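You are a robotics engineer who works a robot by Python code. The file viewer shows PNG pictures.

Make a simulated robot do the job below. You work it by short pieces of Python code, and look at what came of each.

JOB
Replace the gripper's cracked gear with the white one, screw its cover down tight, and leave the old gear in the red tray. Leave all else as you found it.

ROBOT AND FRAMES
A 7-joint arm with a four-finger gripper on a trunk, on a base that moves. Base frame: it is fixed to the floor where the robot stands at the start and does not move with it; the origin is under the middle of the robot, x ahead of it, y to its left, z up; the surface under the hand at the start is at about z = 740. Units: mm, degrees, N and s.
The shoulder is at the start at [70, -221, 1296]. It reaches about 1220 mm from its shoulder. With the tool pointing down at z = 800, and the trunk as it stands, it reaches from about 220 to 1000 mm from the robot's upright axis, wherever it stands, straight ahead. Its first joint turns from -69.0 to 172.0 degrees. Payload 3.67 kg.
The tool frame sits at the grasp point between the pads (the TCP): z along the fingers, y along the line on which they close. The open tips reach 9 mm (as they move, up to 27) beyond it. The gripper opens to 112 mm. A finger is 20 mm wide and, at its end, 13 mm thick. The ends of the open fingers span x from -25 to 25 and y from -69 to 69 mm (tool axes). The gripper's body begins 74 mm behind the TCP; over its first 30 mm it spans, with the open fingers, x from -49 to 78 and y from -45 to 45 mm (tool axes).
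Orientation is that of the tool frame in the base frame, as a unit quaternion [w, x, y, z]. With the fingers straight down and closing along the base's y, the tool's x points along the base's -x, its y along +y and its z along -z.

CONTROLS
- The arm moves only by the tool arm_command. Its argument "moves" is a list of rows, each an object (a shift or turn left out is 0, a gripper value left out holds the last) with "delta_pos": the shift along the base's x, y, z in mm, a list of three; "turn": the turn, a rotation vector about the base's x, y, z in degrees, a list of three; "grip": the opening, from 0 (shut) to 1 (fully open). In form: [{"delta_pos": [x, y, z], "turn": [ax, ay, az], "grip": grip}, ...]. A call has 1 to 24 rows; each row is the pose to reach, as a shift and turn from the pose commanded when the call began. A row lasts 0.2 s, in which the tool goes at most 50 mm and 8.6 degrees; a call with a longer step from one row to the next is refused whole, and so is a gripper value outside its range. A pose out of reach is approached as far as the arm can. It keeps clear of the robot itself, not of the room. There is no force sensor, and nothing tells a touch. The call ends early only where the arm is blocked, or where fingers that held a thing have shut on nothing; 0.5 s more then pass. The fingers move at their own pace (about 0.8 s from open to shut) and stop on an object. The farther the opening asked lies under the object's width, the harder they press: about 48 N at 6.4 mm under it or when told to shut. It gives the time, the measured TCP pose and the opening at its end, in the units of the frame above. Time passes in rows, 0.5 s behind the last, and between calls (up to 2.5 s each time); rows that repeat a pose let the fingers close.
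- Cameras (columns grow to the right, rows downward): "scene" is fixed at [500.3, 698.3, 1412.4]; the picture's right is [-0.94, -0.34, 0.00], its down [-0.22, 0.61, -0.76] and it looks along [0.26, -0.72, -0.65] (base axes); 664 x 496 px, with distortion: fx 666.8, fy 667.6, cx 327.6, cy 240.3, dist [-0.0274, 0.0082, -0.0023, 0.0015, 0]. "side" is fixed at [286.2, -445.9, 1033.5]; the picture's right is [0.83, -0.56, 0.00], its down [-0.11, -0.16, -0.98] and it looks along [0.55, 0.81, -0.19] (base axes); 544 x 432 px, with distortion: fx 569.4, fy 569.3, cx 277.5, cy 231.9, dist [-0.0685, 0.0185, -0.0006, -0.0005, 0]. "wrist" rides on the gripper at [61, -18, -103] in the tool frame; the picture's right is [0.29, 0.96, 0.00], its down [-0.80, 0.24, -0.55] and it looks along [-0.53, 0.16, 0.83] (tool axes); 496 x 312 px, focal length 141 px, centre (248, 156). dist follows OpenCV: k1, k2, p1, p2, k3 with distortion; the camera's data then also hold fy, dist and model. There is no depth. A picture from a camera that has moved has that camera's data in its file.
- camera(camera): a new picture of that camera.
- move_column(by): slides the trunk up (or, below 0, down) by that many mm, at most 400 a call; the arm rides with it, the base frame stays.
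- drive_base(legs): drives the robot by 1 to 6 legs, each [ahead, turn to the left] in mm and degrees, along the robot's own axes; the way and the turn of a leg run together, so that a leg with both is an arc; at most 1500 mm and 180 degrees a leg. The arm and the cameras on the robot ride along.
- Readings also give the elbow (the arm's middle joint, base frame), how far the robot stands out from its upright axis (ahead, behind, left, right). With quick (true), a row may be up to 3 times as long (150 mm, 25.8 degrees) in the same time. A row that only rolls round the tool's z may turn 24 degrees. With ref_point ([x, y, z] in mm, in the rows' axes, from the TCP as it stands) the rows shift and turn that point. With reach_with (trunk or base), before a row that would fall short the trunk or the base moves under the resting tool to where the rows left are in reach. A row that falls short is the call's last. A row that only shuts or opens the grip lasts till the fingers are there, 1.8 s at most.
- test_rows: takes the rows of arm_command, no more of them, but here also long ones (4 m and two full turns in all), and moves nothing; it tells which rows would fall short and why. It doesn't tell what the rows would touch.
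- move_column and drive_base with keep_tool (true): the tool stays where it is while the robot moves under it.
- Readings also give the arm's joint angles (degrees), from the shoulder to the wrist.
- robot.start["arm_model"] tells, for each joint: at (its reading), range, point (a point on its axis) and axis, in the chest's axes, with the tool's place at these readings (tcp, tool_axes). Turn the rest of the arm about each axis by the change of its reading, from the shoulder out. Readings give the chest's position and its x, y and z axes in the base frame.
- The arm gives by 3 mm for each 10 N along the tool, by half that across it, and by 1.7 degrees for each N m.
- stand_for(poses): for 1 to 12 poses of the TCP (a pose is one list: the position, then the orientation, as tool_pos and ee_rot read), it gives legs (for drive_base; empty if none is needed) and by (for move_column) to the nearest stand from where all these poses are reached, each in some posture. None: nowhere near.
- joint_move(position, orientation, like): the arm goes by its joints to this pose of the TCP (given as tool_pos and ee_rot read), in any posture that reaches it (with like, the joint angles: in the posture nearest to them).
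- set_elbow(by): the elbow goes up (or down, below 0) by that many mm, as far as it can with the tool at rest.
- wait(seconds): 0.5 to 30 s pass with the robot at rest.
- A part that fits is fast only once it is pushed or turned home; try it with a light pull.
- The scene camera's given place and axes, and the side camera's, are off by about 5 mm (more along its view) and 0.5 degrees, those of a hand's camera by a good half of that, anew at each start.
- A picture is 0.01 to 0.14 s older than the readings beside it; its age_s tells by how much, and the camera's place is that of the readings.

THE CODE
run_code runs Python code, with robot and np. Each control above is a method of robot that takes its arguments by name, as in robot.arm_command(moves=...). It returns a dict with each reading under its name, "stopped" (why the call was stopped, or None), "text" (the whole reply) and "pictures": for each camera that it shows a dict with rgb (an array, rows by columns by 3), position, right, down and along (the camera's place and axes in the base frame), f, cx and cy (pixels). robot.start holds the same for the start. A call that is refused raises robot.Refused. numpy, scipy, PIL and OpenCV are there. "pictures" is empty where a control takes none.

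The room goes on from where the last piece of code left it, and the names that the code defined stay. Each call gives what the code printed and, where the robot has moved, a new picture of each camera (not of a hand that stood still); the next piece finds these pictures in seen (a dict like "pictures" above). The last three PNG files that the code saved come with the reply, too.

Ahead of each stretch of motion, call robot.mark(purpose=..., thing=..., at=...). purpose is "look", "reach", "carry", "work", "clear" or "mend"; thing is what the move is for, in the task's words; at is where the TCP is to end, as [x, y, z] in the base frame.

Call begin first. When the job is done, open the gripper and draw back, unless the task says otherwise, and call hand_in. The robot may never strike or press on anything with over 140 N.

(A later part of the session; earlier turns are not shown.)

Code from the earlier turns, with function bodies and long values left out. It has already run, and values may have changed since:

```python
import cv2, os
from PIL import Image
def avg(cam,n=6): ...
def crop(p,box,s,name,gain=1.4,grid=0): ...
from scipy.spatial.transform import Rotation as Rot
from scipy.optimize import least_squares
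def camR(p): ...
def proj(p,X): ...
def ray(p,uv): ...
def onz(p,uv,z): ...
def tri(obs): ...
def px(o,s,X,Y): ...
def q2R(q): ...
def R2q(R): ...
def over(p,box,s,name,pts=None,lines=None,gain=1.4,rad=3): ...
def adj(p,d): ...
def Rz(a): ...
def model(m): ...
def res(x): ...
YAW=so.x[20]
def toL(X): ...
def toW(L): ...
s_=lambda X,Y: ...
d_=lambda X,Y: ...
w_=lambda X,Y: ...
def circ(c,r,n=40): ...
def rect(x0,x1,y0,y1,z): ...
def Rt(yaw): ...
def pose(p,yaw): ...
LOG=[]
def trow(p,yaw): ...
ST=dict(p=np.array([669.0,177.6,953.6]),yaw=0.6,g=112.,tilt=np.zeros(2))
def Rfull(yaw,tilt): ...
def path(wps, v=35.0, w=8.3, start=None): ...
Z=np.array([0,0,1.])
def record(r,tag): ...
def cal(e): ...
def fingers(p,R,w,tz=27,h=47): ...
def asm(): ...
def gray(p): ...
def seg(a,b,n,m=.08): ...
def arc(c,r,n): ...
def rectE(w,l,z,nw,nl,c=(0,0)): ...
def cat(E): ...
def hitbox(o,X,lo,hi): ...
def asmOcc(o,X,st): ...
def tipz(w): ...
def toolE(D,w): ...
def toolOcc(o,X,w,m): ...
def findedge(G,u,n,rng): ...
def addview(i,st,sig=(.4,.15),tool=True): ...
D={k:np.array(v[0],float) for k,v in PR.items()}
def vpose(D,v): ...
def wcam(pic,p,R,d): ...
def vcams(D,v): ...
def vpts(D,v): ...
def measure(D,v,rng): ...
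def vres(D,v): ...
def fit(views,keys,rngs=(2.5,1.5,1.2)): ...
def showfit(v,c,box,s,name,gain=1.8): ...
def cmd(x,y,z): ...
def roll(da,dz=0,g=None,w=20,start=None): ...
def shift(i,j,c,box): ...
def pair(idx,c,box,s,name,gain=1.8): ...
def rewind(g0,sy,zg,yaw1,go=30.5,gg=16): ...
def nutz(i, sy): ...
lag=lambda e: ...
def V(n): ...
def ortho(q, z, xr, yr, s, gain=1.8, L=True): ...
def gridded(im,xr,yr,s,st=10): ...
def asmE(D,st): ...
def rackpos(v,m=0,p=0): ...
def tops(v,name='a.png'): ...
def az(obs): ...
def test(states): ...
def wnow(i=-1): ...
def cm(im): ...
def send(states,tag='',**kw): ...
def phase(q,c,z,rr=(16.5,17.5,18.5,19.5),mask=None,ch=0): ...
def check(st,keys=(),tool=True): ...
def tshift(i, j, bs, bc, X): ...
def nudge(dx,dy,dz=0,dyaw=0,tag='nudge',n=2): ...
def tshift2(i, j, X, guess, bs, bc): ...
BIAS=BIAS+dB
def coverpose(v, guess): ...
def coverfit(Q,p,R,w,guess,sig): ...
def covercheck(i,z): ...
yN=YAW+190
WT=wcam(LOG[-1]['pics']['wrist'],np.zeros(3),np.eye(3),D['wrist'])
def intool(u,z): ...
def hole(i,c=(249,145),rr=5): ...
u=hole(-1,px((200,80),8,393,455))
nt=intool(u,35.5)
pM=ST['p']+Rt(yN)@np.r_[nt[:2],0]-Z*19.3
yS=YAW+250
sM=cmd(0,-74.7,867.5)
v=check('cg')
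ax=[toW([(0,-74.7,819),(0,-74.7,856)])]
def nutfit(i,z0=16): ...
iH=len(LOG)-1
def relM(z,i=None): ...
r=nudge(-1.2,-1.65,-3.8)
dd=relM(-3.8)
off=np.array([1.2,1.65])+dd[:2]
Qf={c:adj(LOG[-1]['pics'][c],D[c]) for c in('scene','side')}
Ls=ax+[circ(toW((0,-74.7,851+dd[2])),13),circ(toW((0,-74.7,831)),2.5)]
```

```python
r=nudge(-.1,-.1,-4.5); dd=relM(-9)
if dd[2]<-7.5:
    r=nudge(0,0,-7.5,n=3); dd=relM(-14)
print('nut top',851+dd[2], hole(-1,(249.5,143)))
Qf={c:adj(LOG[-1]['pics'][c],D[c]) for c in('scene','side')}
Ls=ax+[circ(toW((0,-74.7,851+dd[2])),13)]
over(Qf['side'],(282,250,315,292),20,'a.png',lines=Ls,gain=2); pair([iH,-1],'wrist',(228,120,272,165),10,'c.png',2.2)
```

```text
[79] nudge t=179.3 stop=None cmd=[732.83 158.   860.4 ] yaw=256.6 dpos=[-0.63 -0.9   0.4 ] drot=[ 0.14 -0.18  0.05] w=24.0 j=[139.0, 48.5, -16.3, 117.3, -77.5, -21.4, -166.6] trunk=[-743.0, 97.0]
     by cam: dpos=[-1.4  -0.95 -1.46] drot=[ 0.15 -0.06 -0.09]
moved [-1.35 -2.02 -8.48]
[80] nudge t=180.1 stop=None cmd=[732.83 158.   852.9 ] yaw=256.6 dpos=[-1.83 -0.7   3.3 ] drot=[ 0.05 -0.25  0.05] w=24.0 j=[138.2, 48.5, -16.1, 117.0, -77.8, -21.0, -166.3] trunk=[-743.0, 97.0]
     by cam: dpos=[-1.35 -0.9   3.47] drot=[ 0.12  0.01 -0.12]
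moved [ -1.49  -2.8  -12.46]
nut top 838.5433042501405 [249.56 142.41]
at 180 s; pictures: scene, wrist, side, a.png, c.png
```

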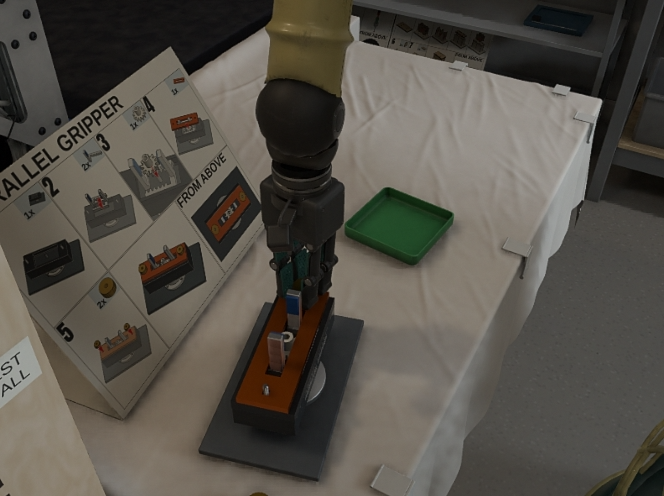

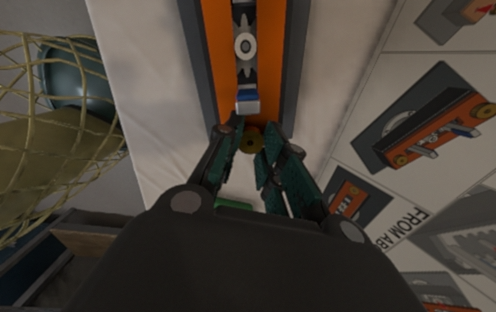

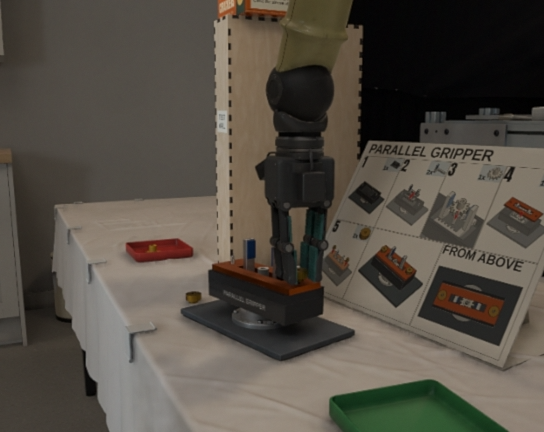

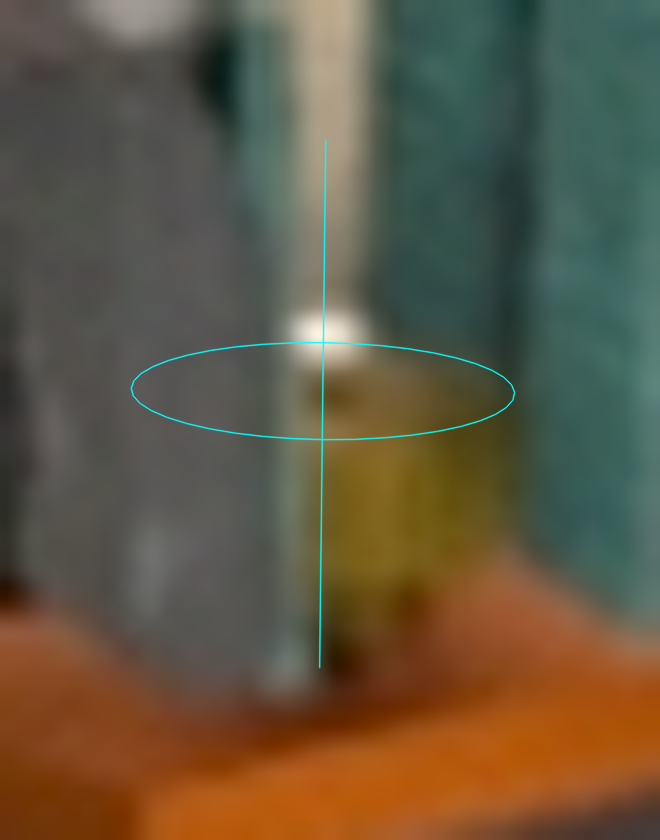

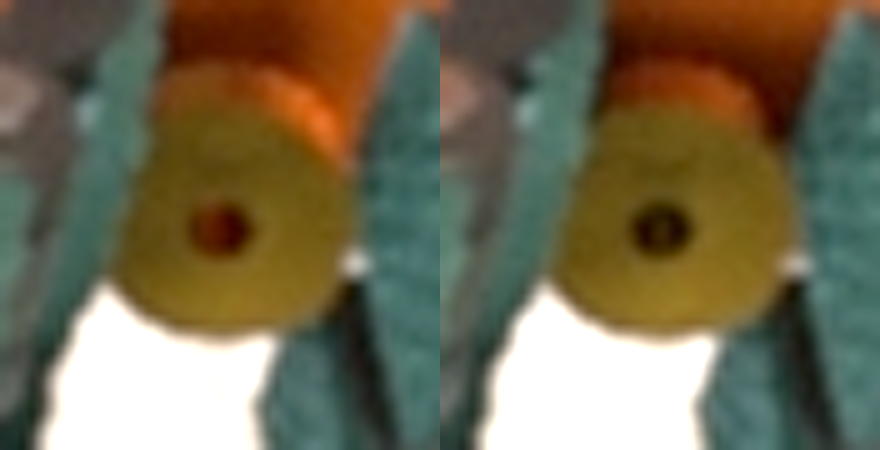

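```python
cM=np.array([733.6,159.6,0])
robot.mark(purpose='work',thing="the cover's first thumb nut",at=[733.6,159.6,851])
pl=roll(-434,0.0,w=20); n=len(pl)
pl=[(np.r_[(cM-Rt(y)[:,0]*1.4)[:2],p[2]],y,g) for p,y,g in pl]
r=send(pl,'screw M'); v=check('cgj',['jP','jM']); print(hole(-1,(249.5,143)))
print('jawM',shift(0,-1,'scene',(285,295,299,317)),'jawP',shift(0,-1,'scene',(266,330,284,360)))
pair([15,-1],'side',(265,235,335,305),9,'a.png'); pair([iH,-1],'wrist',(228,120,272,165),10,'c.png',2.2)
```

```text
[81] screw M t=185.3 stop=None cmd=[732.2  159.54 852.9 ] yaw=-177.4 dpos=[-2.3  -0.94  1.  ] drot=[ 0.11  0.   -0.03] w=24.0 j=[116.4, 9.3, -36.6, 117.0, 84.5, -28.6, 128.6] trunk=[-743.0, 97.0]
     by cam: dpos=[-0.75 -0.79  2.35] drot=[ 0.12  0.09 -0.12]
tool in L [ -1.62 -74.87 852.41] rot [ 0.17 -0.31  0.24] p-cmd [-0.23 -3.9  -0.49] cost/n 0.086 {'jP': 34.21, 'jM': 34.41}
[250.86 142.78]
jawM (array([-0.02, -0.66], dtype=float32), 0.96) jawP (array([-0.4 ,  0.26], dtype=float32), 0.961)
at 185 s; pictures: scene, wrist, side, a.png, c.png
```

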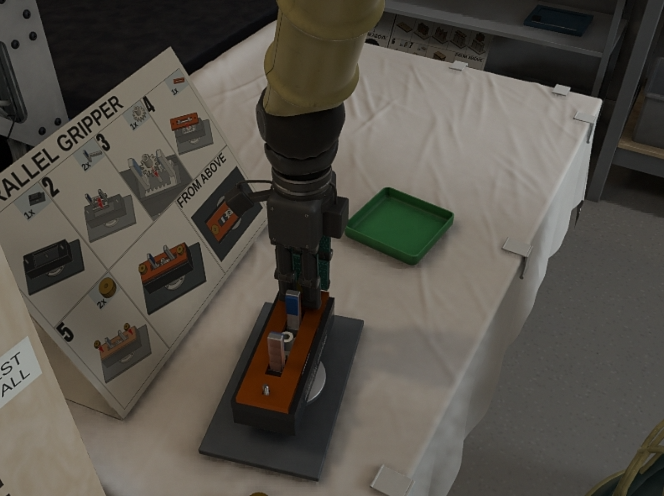

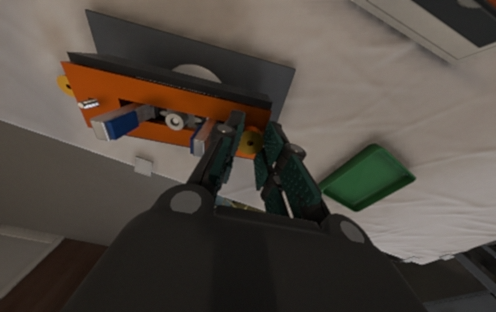

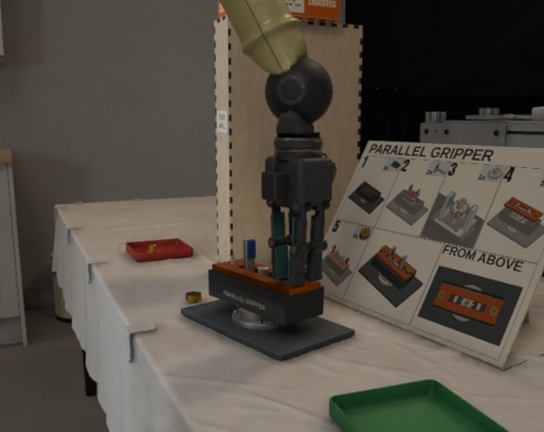

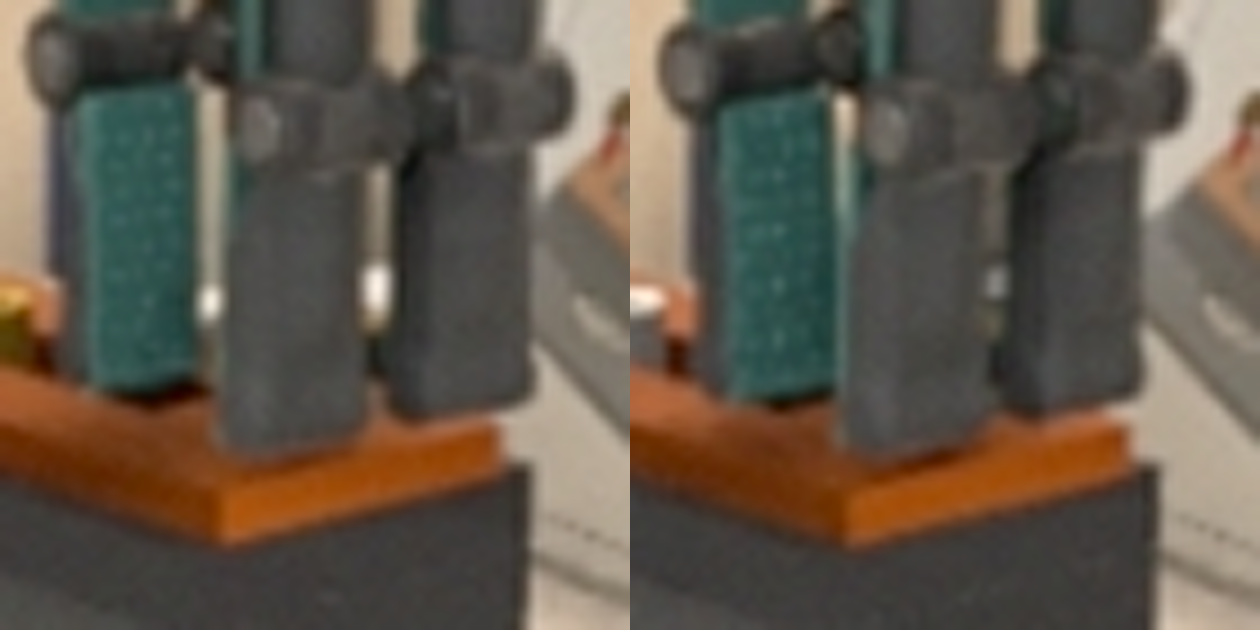

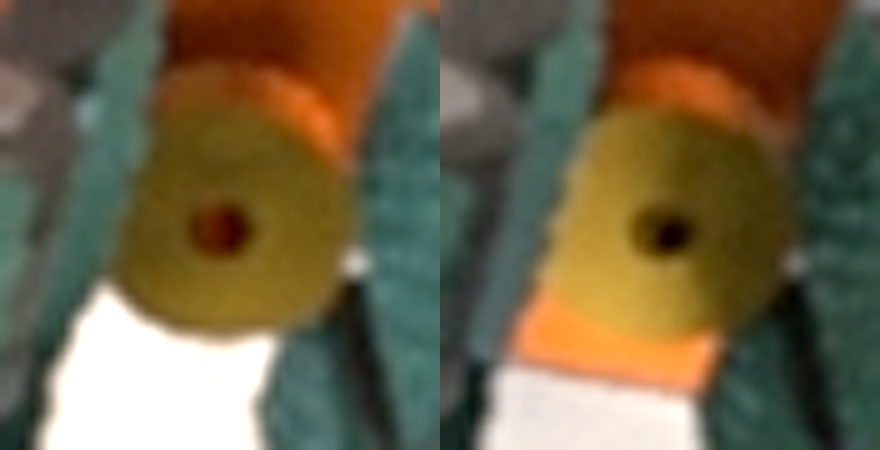

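```python
def nutview(idx,sy,name,s=14):
    q0=adj(LOG[0]['pics']['side'],D['side']); u=proj(q0,toW((0,74.7*sy,831)))[0]; x,y=int(u[0]),int(u[1])
    Ls=[toW([(-4.4,74.7*sy+4.1,z),(-2.2,74.7*sy+2.05,z)]) for z in(833.7,835.7,837.7)]
    Image.fromarray(np.hstack([over(adj(LOG[i]['pics']['side'],D['side']),(x-11,y-12,x+13,y+16),s,None,lines=Ls,gain=2.3) for i in idx])).save(name)
def twist(e): return (Rot.from_matrix(e['R']@Rt(e['yaw']).T).as_rotvec(degrees=True)[2]+Rot.from_matrix(e['Rw']@Rt(e['yaw']).T).as_rotvec(degrees=True)[2])/2
idx=[1,80]
for zg in(853.3,852.2):
    a,b_=rewind(cM,-1,zg,YAW+250); r=send(a,'rewind M'); idx.append(len(LOG)-1)
    r=send(b_+roll(-434,-1.3,w=22,start=b_[0]),'screw M'); print('twist',twist(LOG[-1]))
    if abs(twist(LOG[-1]))>.7: break
print('jawM',shift(0,-1,'scene',(285,295,299,317)),'jawP',shift(0,-1,'scene',(266,330,284,360)))
nutview(idx,-1,'a.png')
```

```text
[82] rewind M t=190.7 stop=None cmd=[733.6 159.6 853.3] yaw=256.6 dpos=[-0.7 -2.9 -1.2] drot=[-0.18 -0.14 -0.04] w=30.6 j=[138.3, 50.8, -14.7, 116.8, -80.8, -23.4, -164.3] trunk=[-743.0, 97.0]
     by cam: dpos=[-2.66 -2.95 -1.28] drot=[-0.01 -0.06 -0.27]
[83] screw M t=196.0 stop=None cmd=[733.6 159.6 852. ] yaw=-177.4 dpos=[-1.2 -0.8 -2. ] drot=[-0.    0.11 -0.61] w=21.5 j=[117.0, 10.8, -35.5, 116.6, 83.4, -26.9, 129.6] trunk=[-743.0, 97.0]
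     by cam: dpos=[-0.79 -0.58 -2.39] drot=[ 0.23  0.09 -0.85]
twist -0.7295950210477716
jawM (array([ 0.01, -0.68], dtype=float32), 0.961) jawP (array([-0.44,  0.23], dtype=float32), 0.954)
at 196 s; pictures: scene, wrist, side, a.png
```

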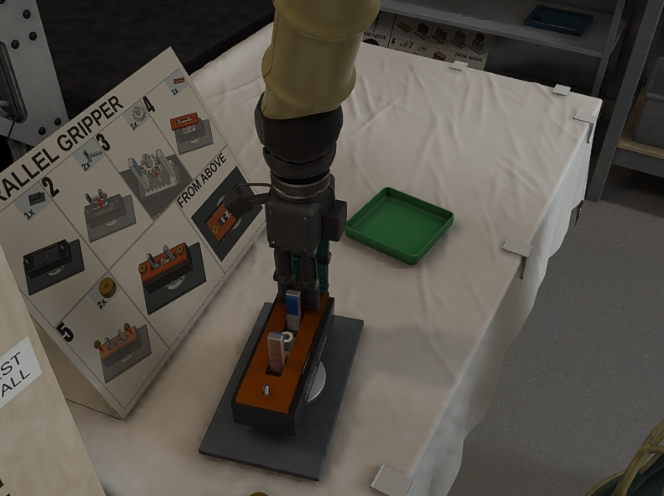

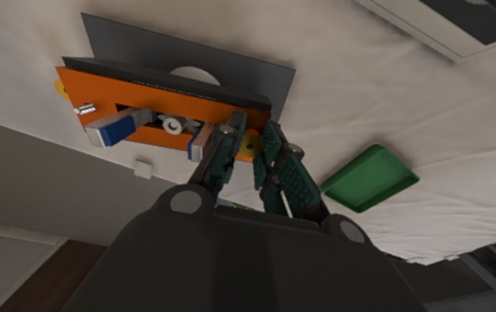

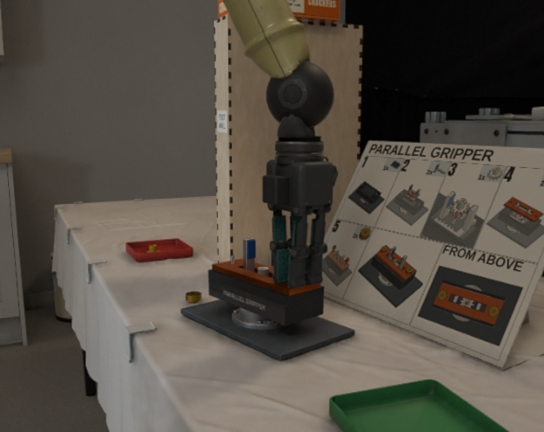

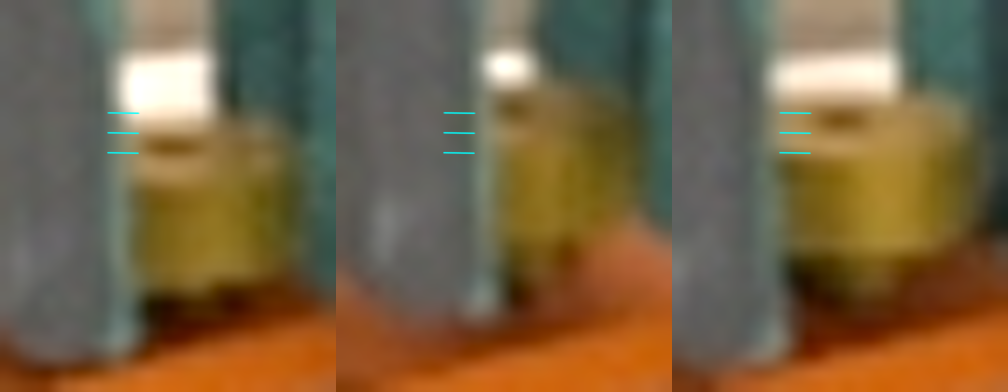

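```python
a,b_=rewind(cM+[.3,.4,0],-1,852.6,YAW+250); r=send(a,'rewind M'); idx.append(len(LOG)-1)
r=send(b_+roll(-434,-1.2,w=22,start=b_[0]),'screw M'); print('twist',twist(LOG[-1]))
if twist(LOG[-1])<.6:
    a,b_=rewind(cM+[.3,.4,0],-1,851.8,YAW+250); r=send(a,'rewind M'); idx.append(len(LOG)-1)
print('jawM',shift(0,-1,'scene',(285,295,299,317)),'jawP',shift(0,-1,'scene',(266,330,284,360)))
nutview([1]+idx[2:],-1,'a.png')
```

```text
[84] rewind M t=201.5 stop=None cmd=[733.9 160.  852.6] yaw=256.6 dpos=[-1.1 -0.8 -1.6] drot=[-0.11 -0.23  0.05] w=30.6 j=[138.7, 52.8, -13.4, 116.6, -82.6, -25.8, -163.6] trunk=[-743.0, 97.0]
     by cam: dpos=[-2.09  0.74 -2.12] drot=[-0.08 -0.01 -0.11]
[85] screw M t=206.7 stop=None cmd=[733.9 160.  851.4] yaw=-177.4 dpos=[-1.4 -0.3 -1.5] drot=[-0.11 -0.12 -0.26] w=22.0 j=[117.7, 11.7, -34.7, 116.6, 82.4, -25.4, 129.6] trunk=[-743.0, 97.0]
     by cam: dpos=[ 1.26 -0.17 -1.5 ] drot=[ 0.05 -0.08 -0.42]
twist -0.338999320406323
[86] rewind M t=212.2 stop=None cmd=[733.9 160.  851.8] yaw=256.6 dpos=[-1.7 -0.4  0.4] drot=[0.   0.   0.12] w=30.1 j=[139.4, 54.0, -13.1, 116.6, -83.5, -27.1, -163.5] trunk=[-743.0, 97.0]
     by cam: dpos=[-1.61 -0.52 -1.1 ] drot=[-0.    0.04 -0.06]
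jawM (array([-0.31, -0.73], dtype=float32), 0.963) jawP (array([-0.6 ,  0.37], dtype=float32), 0.913)
at 212 s; pictures: scene, wrist, side, a.png
```

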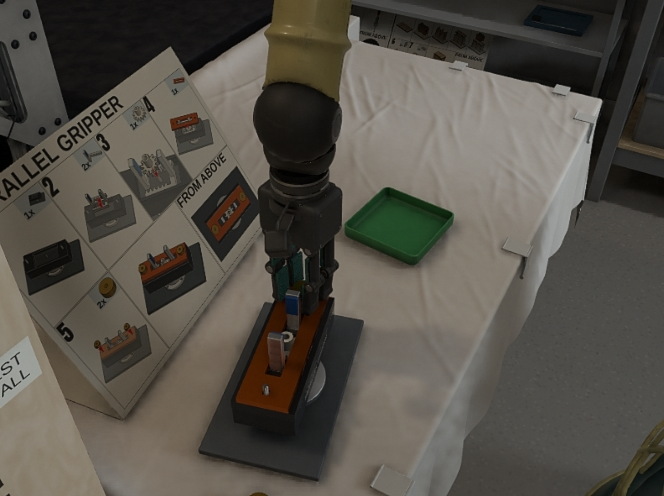

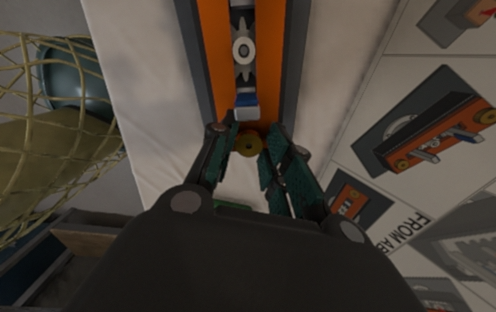

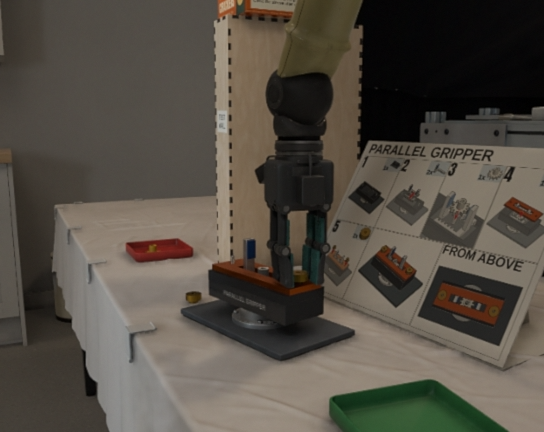

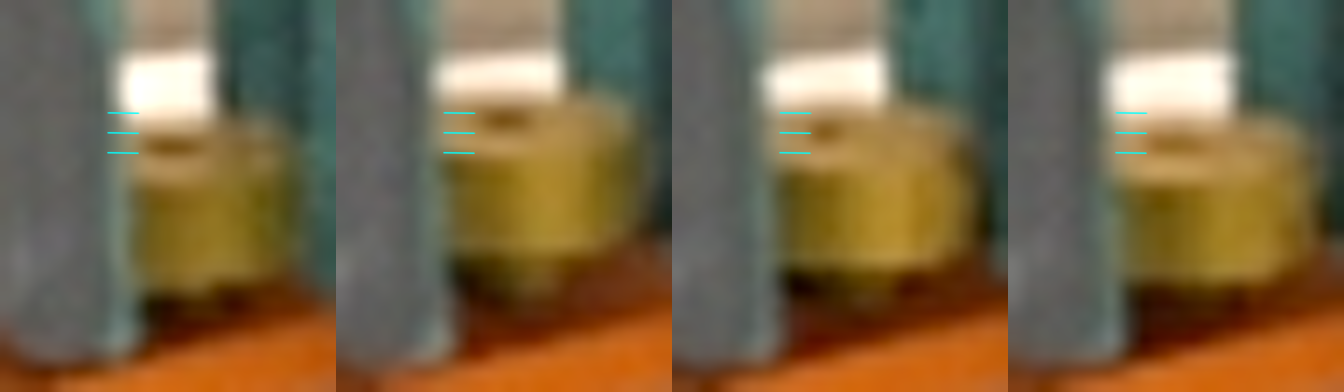

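```python
r=send(b_+roll(-115,-.4,w=20,start=b_[0]),'tighten M'); print('twist',twist(LOG[-1]))
tot=115
while twist(LOG[-1])<.7 and tot<400:
    r=send([(ST['p'],ST['yaw']-a,16) for a in(13,22.5)],'tighten M'); tot+=22.5; print('twist',twist(LOG[-1]),tot)
print('stand',shift(0,-1,'side',(185,300,290,362)),shift(0,-1,'scene',(195,420,330,485)))
nutview([1,-1],-1,'a.png'); pair([1,86,-1],'wrist',(228,120,272,165),10,'c.png',2.2)
```

```text
[87] tighten M t=214.6 stop=None cmd=[733.9 160.  851.4] yaw=141.6 dpos=[-0.4 -2.4  1.3] drot=[ 0.   0.  -0.2] w=24.0 j=[133.4, 39.7, -19.5, 116.6, -59.6, -11.4, -64.2] trunk=[-743.0, 97.0]
     by cam: dpos=[ 0.91 -3.48 -0.92] drot=[ 0.15 -0.08 -0.31]
twist -0.25538069586518
[88] tighten M t=215.4 stop=None cmd=[733.9 160.  851.4] yaw=119.1 dpos=[-0.8 -2.7  1.3] drot=[ 0.04 -0.16  0.02] w=24.0 j=[132.1, 37.0, -20.6, 116.6, -49.2, -9.0, -50.8] trunk=[-743.0, 97.0]
     by cam: dpos=[-0.21 -1.73 -0.06] drot=[-0.05 -0.16 -0.22]
twist -0.09823804906571283 137.5
[89] tighten M t=216.2 stop=None cmd=[733.9 160.  851.4] yaw=96.6 dpos=[-1.9 -2.1 -0.3] drot=[-0.08 -0.09 -0.23] w=22.8 j=[131.2, 35.3, -21.4, 116.6, -38.1, -7.6, -38.2] trunk=[-743.0, 97.0]
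     by cam: dpos=[-1.22 -2.43 -1.14] drot=[ 0.03 -0.16 -0.42]
twist -0.32717401033515386 160.0
[90] tighten M t=217.0 stop=None cmd=[733.9 160.  851.4] yaw=74.1 dpos=[-1.9 -1.6 -0.6] drot=[-0.23  0.11  0.26] w=21.5 j=[130.5, 33.8, -21.9, 116.5, -27.1, -7.0, -26.2] trunk=[-743.0, 97.0]
     by cam: dpos=[-1.73 -1.63 -0.96] drot=[-0.24 -0.08  0.02]
twist 0.13870996089125323 182.5
[91] tighten M t=217.8 stop=None cmd=[733.9 160.  851.4] yaw=51.6 dpos=[-1.8 -1.6 -0.6] drot=[0.05 0.15 1.01] w=22.7 j=[130.1, 33.0, -22.4, 116.5, -16.4, -6.4, -14.8] trunk=[-743.0, 97.0]
     by cam: dpos=[ 0.5  -3.48 -1.82] drot=[-0.13 -0.01  0.93]
twist 0.9693789163985895 205.0
stand (array([-0.13, -0.02], dtype=float32), 0.982) (array([-0.03, -0.12], dtype=float32), 0.998)
at 218 s; pictures: scene, wrist, side, a.png, c.png
```

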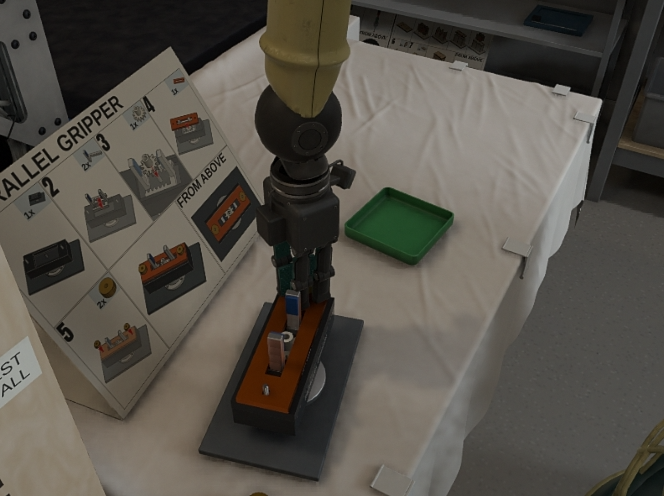

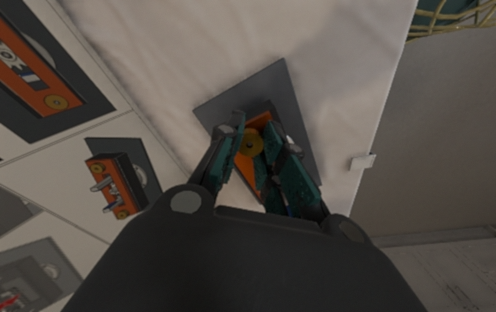

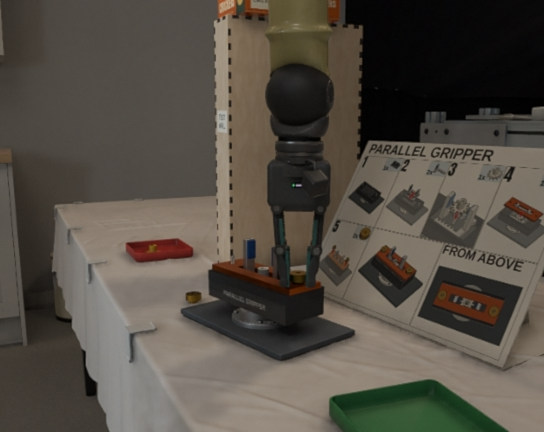

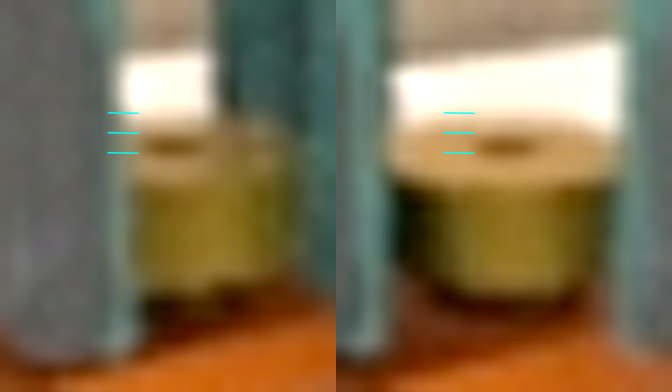

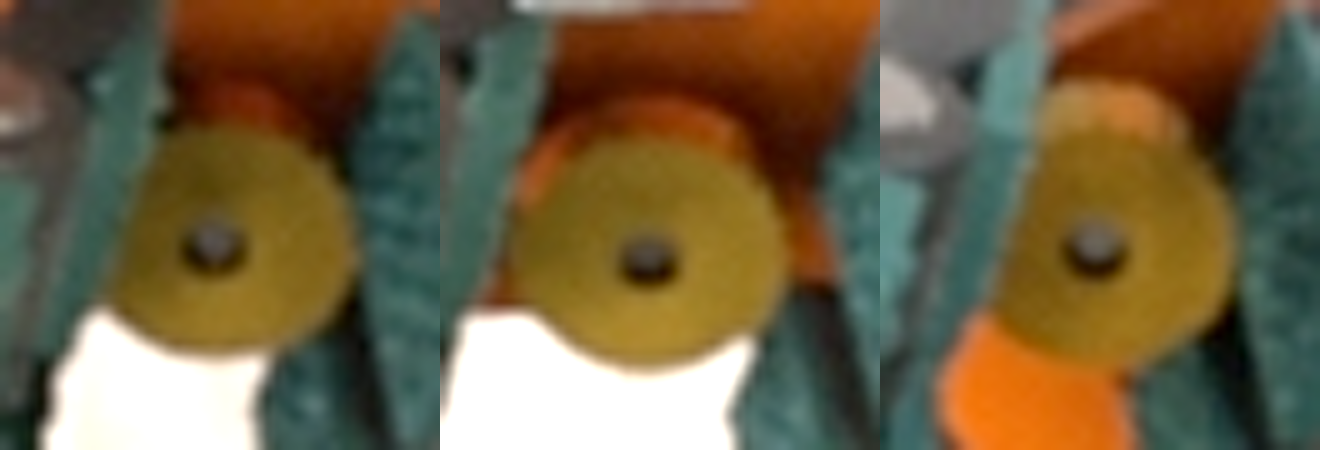

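```python
for k in range(2):
    r=send([(ST['p'],ST['yaw']-a,16) for a in(8,15,20)],'tighten M'); print('twist',twist(LOG[-1]))
    sh=shift(0,-1,'scene',(195,420,330,485)); print('stand',sh)
    if np.abs(sh[0]).max()>.5 or twist(LOG[-1])>3: break
pair([1,91,-1],'wrist',(228,120,272,165),10,'c.png',2.2)
```

```text
[92] tighten M t=218.6 stop=None cmd=[733.9 160.  851.4] yaw=31.6 dpos=[-1.8 -1.7 -0.7] drot=[-0.06  0.22  1.44] w=22.7 j=[129.6, 32.0, -22.9, 116.5, -6.6, -6.5, -4.4] trunk=[-743.0, 97.0]
     by cam: dpos=[-0.38 -2.48 -0.94] drot=[-0.15  0.16  1.28]
twist 1.3613166736624105
stand (array([-0.03, -0.13], dtype=float32), 0.998)
[93] tighten M t=219.6 stop=None cmd=[733.9 160.  851.4] yaw=11.6 dpos=[-1.9 -1.7 -0.7] drot=[-0.02  0.23  2.  ] w=23.5 j=[129.2, 31.3, -23.3, 116.6, 3.0, -6.3, 5.8] trunk=[-743.0, 97.0]
     by cam: dpos=[-0.44 -2.97 -0.08] drot=[-0.14  0.11  1.88]
twist 1.9400448404010522
stand (array([-0.03, -0.12], dtype=float32), 0.998)
at 220 s; pictures: scene, wrist, side, c.png
```

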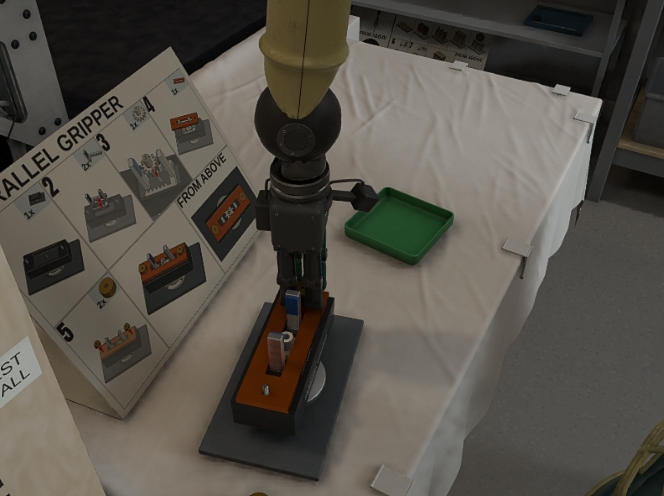

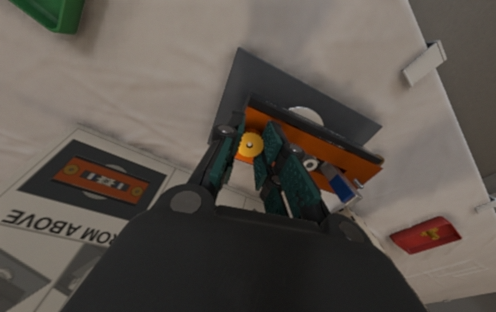

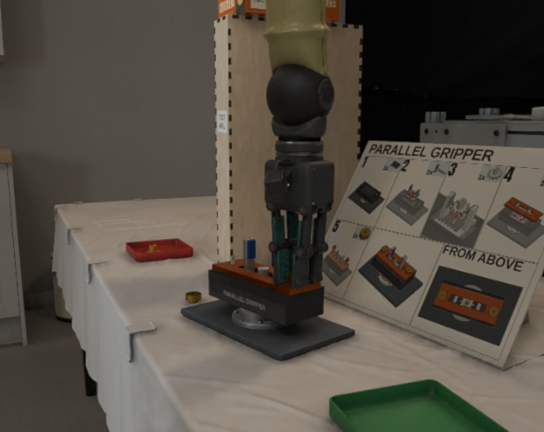

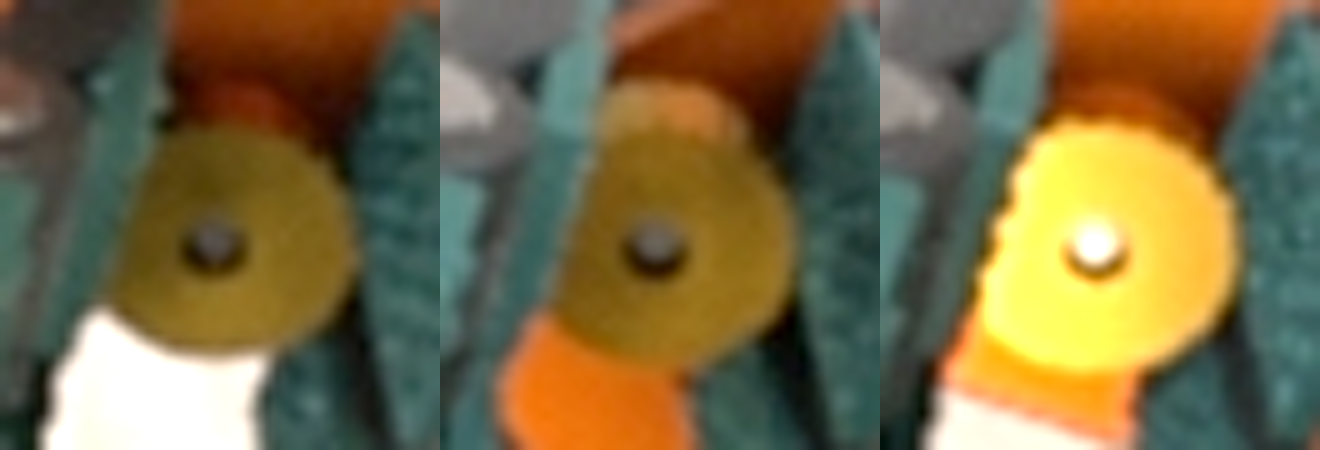

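```python
p0=ST['p']; y=ST['yaw']+1.8
robot.mark(purpose='clear',thing="the cover's first thumb nut",at=list(p0+Z*48))
r=send([(p0,y,30.5),(p0,y,30.5),(p0+Z*16,y,30.5),(p0+Z*48+[0,-3,0],y+3,30.5)][1:],'release M')
Qf={c:adj(LOG[62]['pics'][c],D[c]) for c in('scene','side')}
nw=toW((-15.8,163.9,751.6)); print(proj(Qf['side'],nw))
over(Qf['side'],(178,285,208,310),24,'a.png',lines=[circ(nw,13),circ(nw,2.6)])
pP=np.r_[nw[:2],nw[2]+16]-BIAS+Z*.8
robot.mark(purpose='reach',thing="the cover's second thumb nut",at=list(pP))
yN=YAW+185
r=send(path([(cmd(-3,-25,916),y+45,33),(cmd(-9,80,912),y+110,36),(cmd(-15,155,872),yN-25,36),(pP+Z*55,yN,36),(pP+Z*19,yN,36)],v=32,w=15),'over nut P',quick=True)
def zw(e): return (e['pos'][2]+e['pw'][2])/2-1.7
u=hole(-1,(249,136),7); u=hole(-1,u); nt=intool(u,zw(LOG[-1])-751.6); print(u,nt)
pair([75,-1],'wrist',(215,105,285,175),8,'b.png'); nutview([0,-1],-1,'c.png',20)
```

```text
[94] release M t=221.2 stop=None cmd=[733.9 157.  899.4] yaw=16.4 dpos=[-1.9 -2.6  0.2] drot=[ 0.06  0.36 -0.14] w=30.4 j=[135.5, 29.3, -26.6, 119.1, 1.5, -9.5, 4.1] trunk=[-743.0, 97.0]
     by cam: dpos=[-1.12 -3.54  0.29] drot=[-0.04  0.2  -0.13]
[[193.54 293.04]]
[95] over nut P t=225.4 stop=None cmd=[690.99 395.12 788.6 ] yaw=191.6 dpos=[ 1.31 -0.62 -0.6 ] drot=[-0.19 -0.37 -0.19] w=36.5 j=[113.6, 33.6, 10.2, 99.6, -64.7, -25.2, -96.0] trunk=[-743.0, 97.0]
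     by cam: dpos=[ 1.71 -0.41 -1.56] drot=[-0.08 -0.2  -0.21]
[246.68 138.41] [-3.88 -1.66 34.22]
at 225 s; pictures: scene, wrist, side, a.png, b.png, c.png
```

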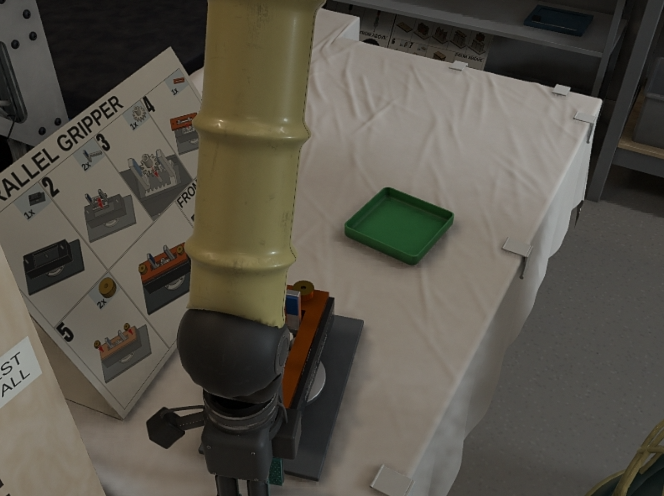

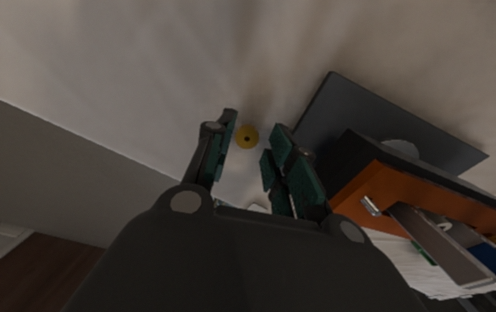

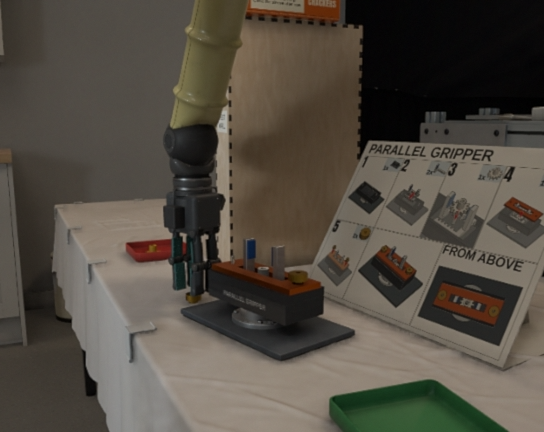

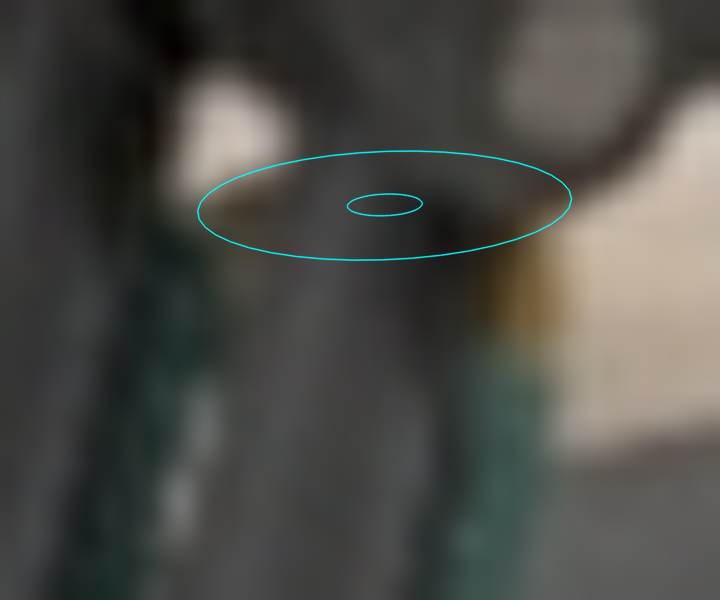

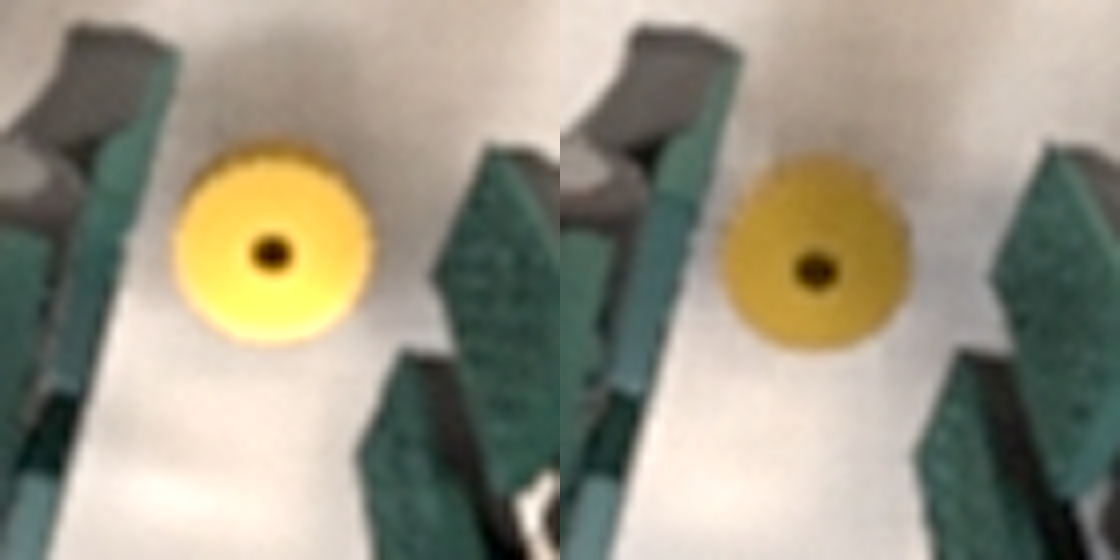

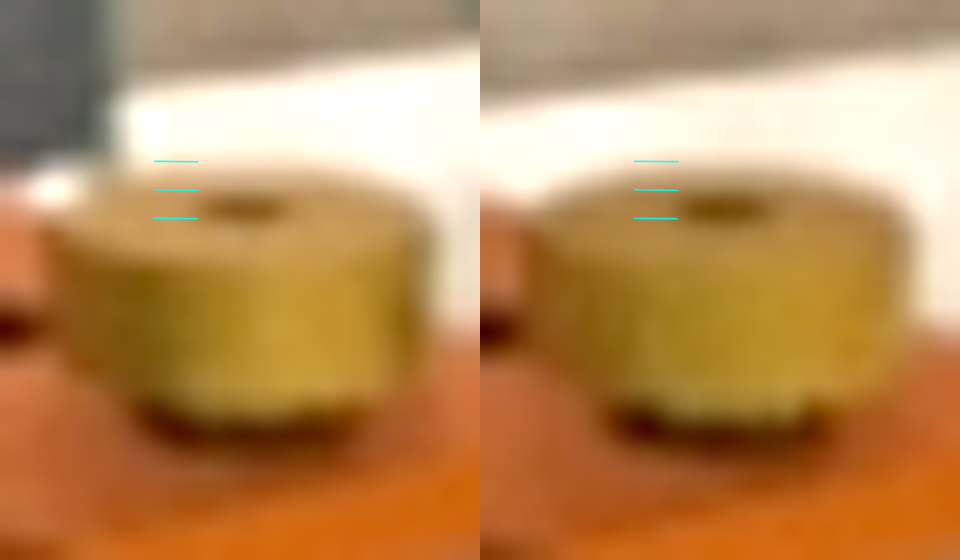

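```python
q=adj(LOG[86]['pics']['side'],D['side']); q['rgb']=np.mean([LOG[i]['pics']['side']['rgb'] for i in(77,78,79,80,82,84,86)],0)
over(q,(178,285,208,310),28,'a.png',lines=[circ(nw,13),circ(nw,2.6),circ(nw-Z*14.8,8)],gain=2)
crop(q,(178,285,208,310),28,'b.png',2)
Q=dict(WT); Q['rgb']=LOG[-1]['pics']['wrist']['rgb']
over(Q,(228,118,266,156),22,'c.png',lines=[circ(nt,13),circ(nt+Z*10.5,13)],gain=2)
```

```text
at 225 s; pictures: a.png, b.png, c.png
```

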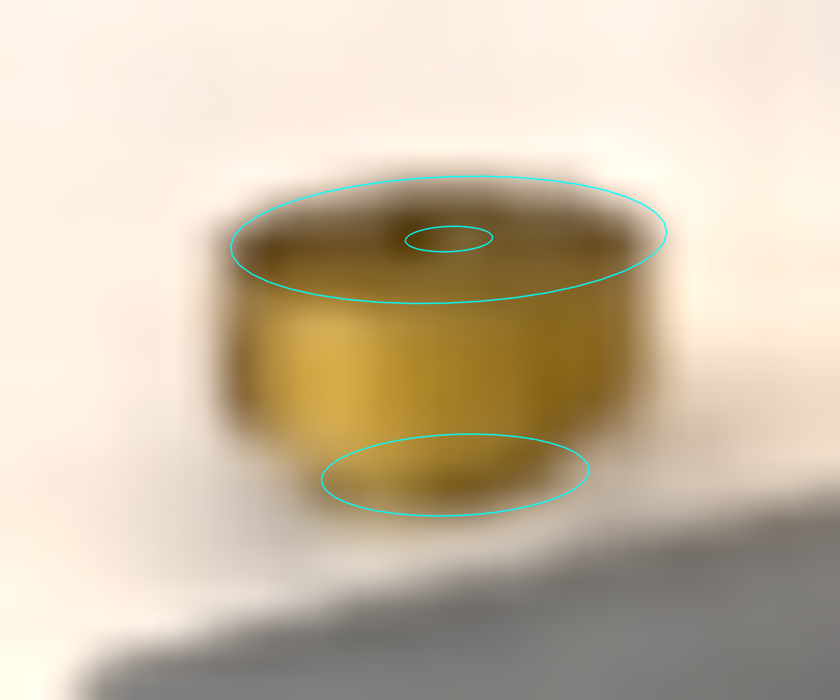

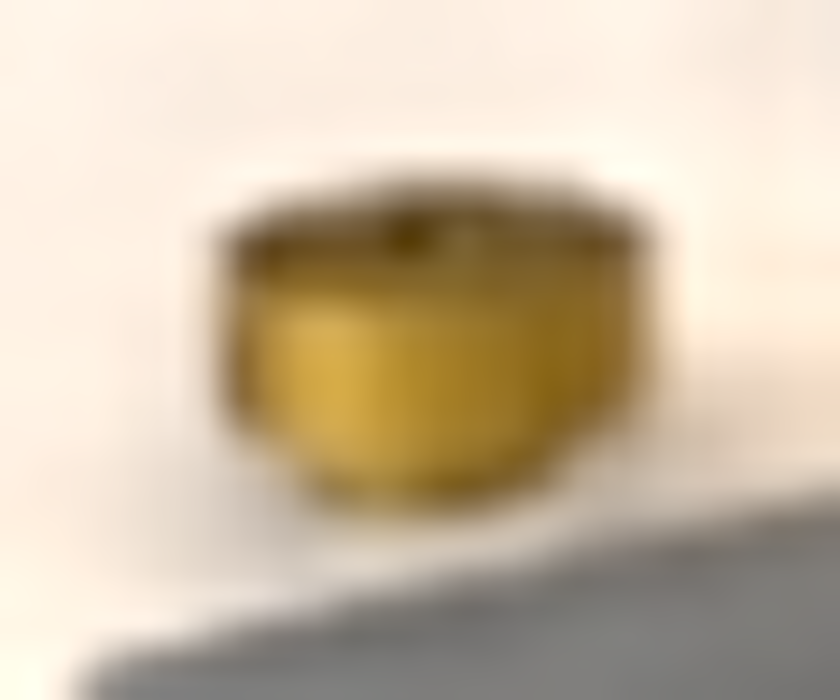

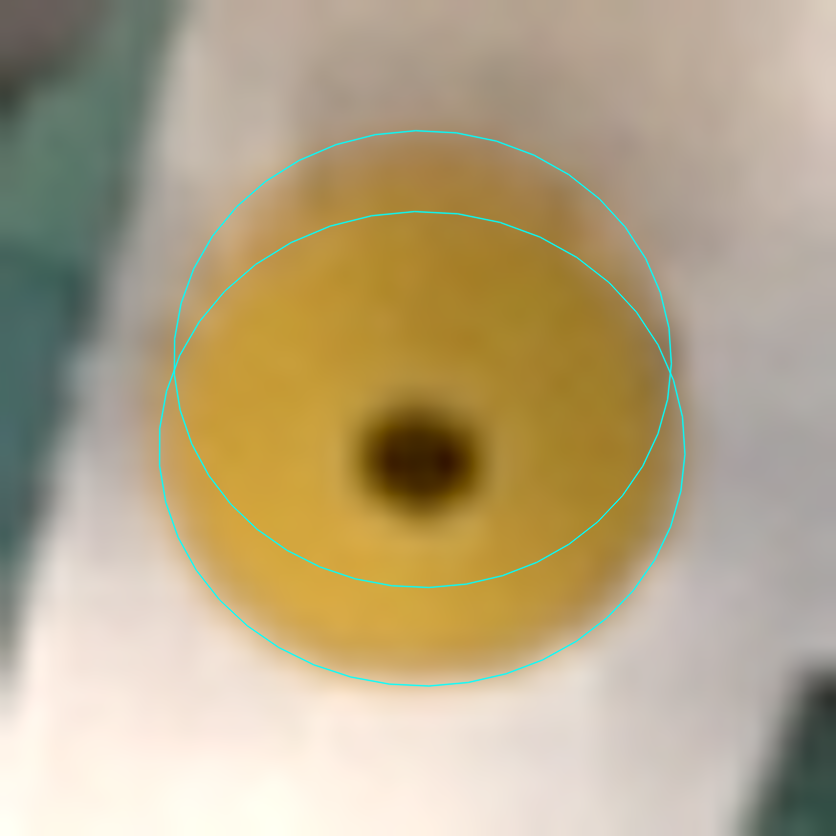

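```python
import inspect
for i in list(range(18,34))+list(range(74,96)):
    e=LOG[i]; print(i,e['tag'],np.round(e['cp'],2),round(e['yaw']-YAW,1),e['g'],'w',round(e['w'],1),'err',np.round((e['pos']+e['pw'])/2-e['cp'],1),'tw',round(twist(e),2))
for i,z in((75,34),(76,15.5),(77,15.5),(80,15.5),(95,34.2)):
    try: print(i,nutfit(i,z))
    except Exception as ex: print(i,ex)
Image.fromarray(np.vstack([cv2.resize(LOG[i]['pics']['wrist']['rgb'][100:200,190:310],None,fx=6,fy=6,interpolation=cv2.INTER_CUBIC) for i in(75,95)])).save('a.png')
Image.fromarray(LOG[-1]['pics']['scene']['rgb']).resize((1328,992)).save('b.png')
```

```text
18 release M [753.93  65.45 792.6 ] 178.0 33.0 w 32.7 err [-0.1 -0.1 -0.8] tw -0.04
19 hover P [715.97 308.2  869.  ] -182.0 30.5 w 29.8 err [-1.  -0.3  0.2] tw -0.14
20 grasp P [716.44 307.65 851.3 ] -182.0 16.0 w 21.8 err [-1.1  1.  -0.4] tw -0.06
21 unscrew P [716.44 307.65 852.5 ] 260.0 16.0 w 21.8 err [-0.7 -0.8 -0.8] tw 0.39
22 rewind P [716.44 307.65 852.  ] -184.0 30.5 w 30.4 err [ 0.4  1.  -1.3] tw 0.21
23 unscrew P [716.44 307.65 853.2 ] 254.0 16.0 w 21.6 err [-0.6  0.2 -0.5] tw 0.04
24 rewind P [716.44 307.65 852.8 ] -184.0 30.5 w 30.4 err [-0.1  2.2 -0.4] tw 0.12
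25 unscrew P [716.44 307.65 857.8 ] 254.0 16.0 w 22.1 err [-1.1  0.4 -4. ] tw 0.28
26 rewind P [716.44 307.65 853.8 ] -184.0 30.5 w 30.7 err [0.7 0.6 1.3] tw -0.0
27 unscrew P [716.44 307.65 859.3 ] -0.0 16.0 w 23.1 err [-0.8 -0.4 -1.1] tw -0.17
28 lift P [716.44 307.65 864.3 ] -0.0 16.0 w 23.1 err [ 1.2 -0.5 -0.4] tw -0.14
29 park P [690.86 395.41 770.  ] 40.0 16.0 w 23.1 err [-0.6 -0.7 -1.4] tw -0.33
30 release P [690.86 395.41 792.  ] 40.0 33.0 w 32.8 err [-0.6 -2.2 -1. ] tw -0.3
31 at cover [724.79 233.22 839.  ] 90.0 68.0 w 66.7 err [ 0.2  0.4 -1. ] tw -0.17
32 grasp cover [724.79 233.22 839.  ] 90.0 50.0 w 58.2 err [-0.6  1.8  1.7] tw -0.11
33 lift cover [724.79 233.22 907.  ] 90.0 50.0 w 58.2 err [0.2 1.1 0.8] tw -0.13
74 release cover [724.15 235.16 867.3 ] 90.1 68.0 w 67.7 err [-0.4 -0.9  0.4] tw -0.12
75 over nut M [754.32  68.01 788.92] 190.0 36.0 w 36.8 err [-0.5 -0.8  0.4] tw 0.04
76 grasp nut M [752.9   67.89 769.62] 190.0 16.0 w 24.0 err [-1.7 -1.6  0.8] tw 0.01
77 over stud M [733.92 159.88 868.7 ] 250.0 16.0 w 24.0 err [-1.7  0.  -0.2] tw -0.02
78 nudge [732.91 158.11 864.9 ] 250.0 16.0 w 24.0 err [-0.9  1.1 -0.9] tw -0.04
79 nudge [732.83 158.   860.4 ] 250.0 16.0 w 24.0 err [-1.  -0.9 -0.5] tw -0.02
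80 nudge [732.83 158.   852.9 ] 250.0 16.0 w 24.0 err [-1.6 -0.8  3.4] tw -0.03
81 screw M [732.2  159.54 852.9 ] -184.0 16.0 w 24.0 err [-1.5 -0.9  1.7] tw -0.08
82 rewind M [733.6 159.6 853.3] 250.0 30.5 w 30.6 err [-1.7 -2.9 -1.2] tw -0.15
83 screw M [733.6 159.6 852. ] -184.0 16.0 w 21.5 err [-1.  -0.7 -2.2] tw -0.73
84 rewind M [733.9 160.  852.6] 250.0 30.5 w 30.6 err [-1.6 -0.  -1.9] tw -0.03
85 screw M [733.9 160.  851.4] -184.0 16.0 w 22.0 err [-0.1 -0.2 -1.5] tw -0.34
86 rewind M [733.9 160.  851.8] 250.0 30.5 w 30.1 err [-1.7 -0.5 -0.3] tw 0.03
87 tighten M [733.9 160.  851.4] 135.0 16.0 w 24.0 err [ 0.3 -2.9  0.2] tw -0.26
88 tighten M [733.9 160.  851.4] 112.5 16.0 w 24.0 err [-0.5 -2.2  0.6] tw -0.1
89 tighten M [733.9 160.  851.4] 90.0 16.0 w 22.8 err [-1.6 -2.3 -0.7] tw -0.33
90 tighten M [733.9 160.  851.4] 67.5 16.0 w 21.5 err [-1.8 -1.6 -0.8] tw 0.14
91 tighten M [733.9 160.  851.4] 45.0 16.0 w 22.7 err [-0.7 -2.5 -1.2] tw 0.97
92 tighten M [733.9 160.  851.4] 25.0 16.0 w 22.7 err [-1.1 -2.1 -0.8] tw 1.36
93 tighten M [733.9 160.  851.4] 5.0 16.0 w 23.5 err [-1.2 -2.3 -0.4] tw 1.94
94 release M [733.9 157.  899.4] 9.8 30.5 w 30.4 err [-1.5 -3.1  0.2] tw -0.14
95 over nut P [690.99 395.12 788.6 ] 185.0 36.0 w 36.5 err [ 1.5 -0.5 -1.1] tw -0.2
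75 (array([-11.35,   3.46,  34.01]), np.int64(27))
76 (array([ 1.59, -0.03, 15.47]), np.int64(40))
77 (array([ 1.53, -0.08, 15.52]), np.int64(30))
80 (array([ 1.93,  0.08, 15.51]), np.int64(30))
95 (array([-3.58, -1.77, 34.18]), np.int64(39))
at 225 s; pictures: a.png, b.png
```

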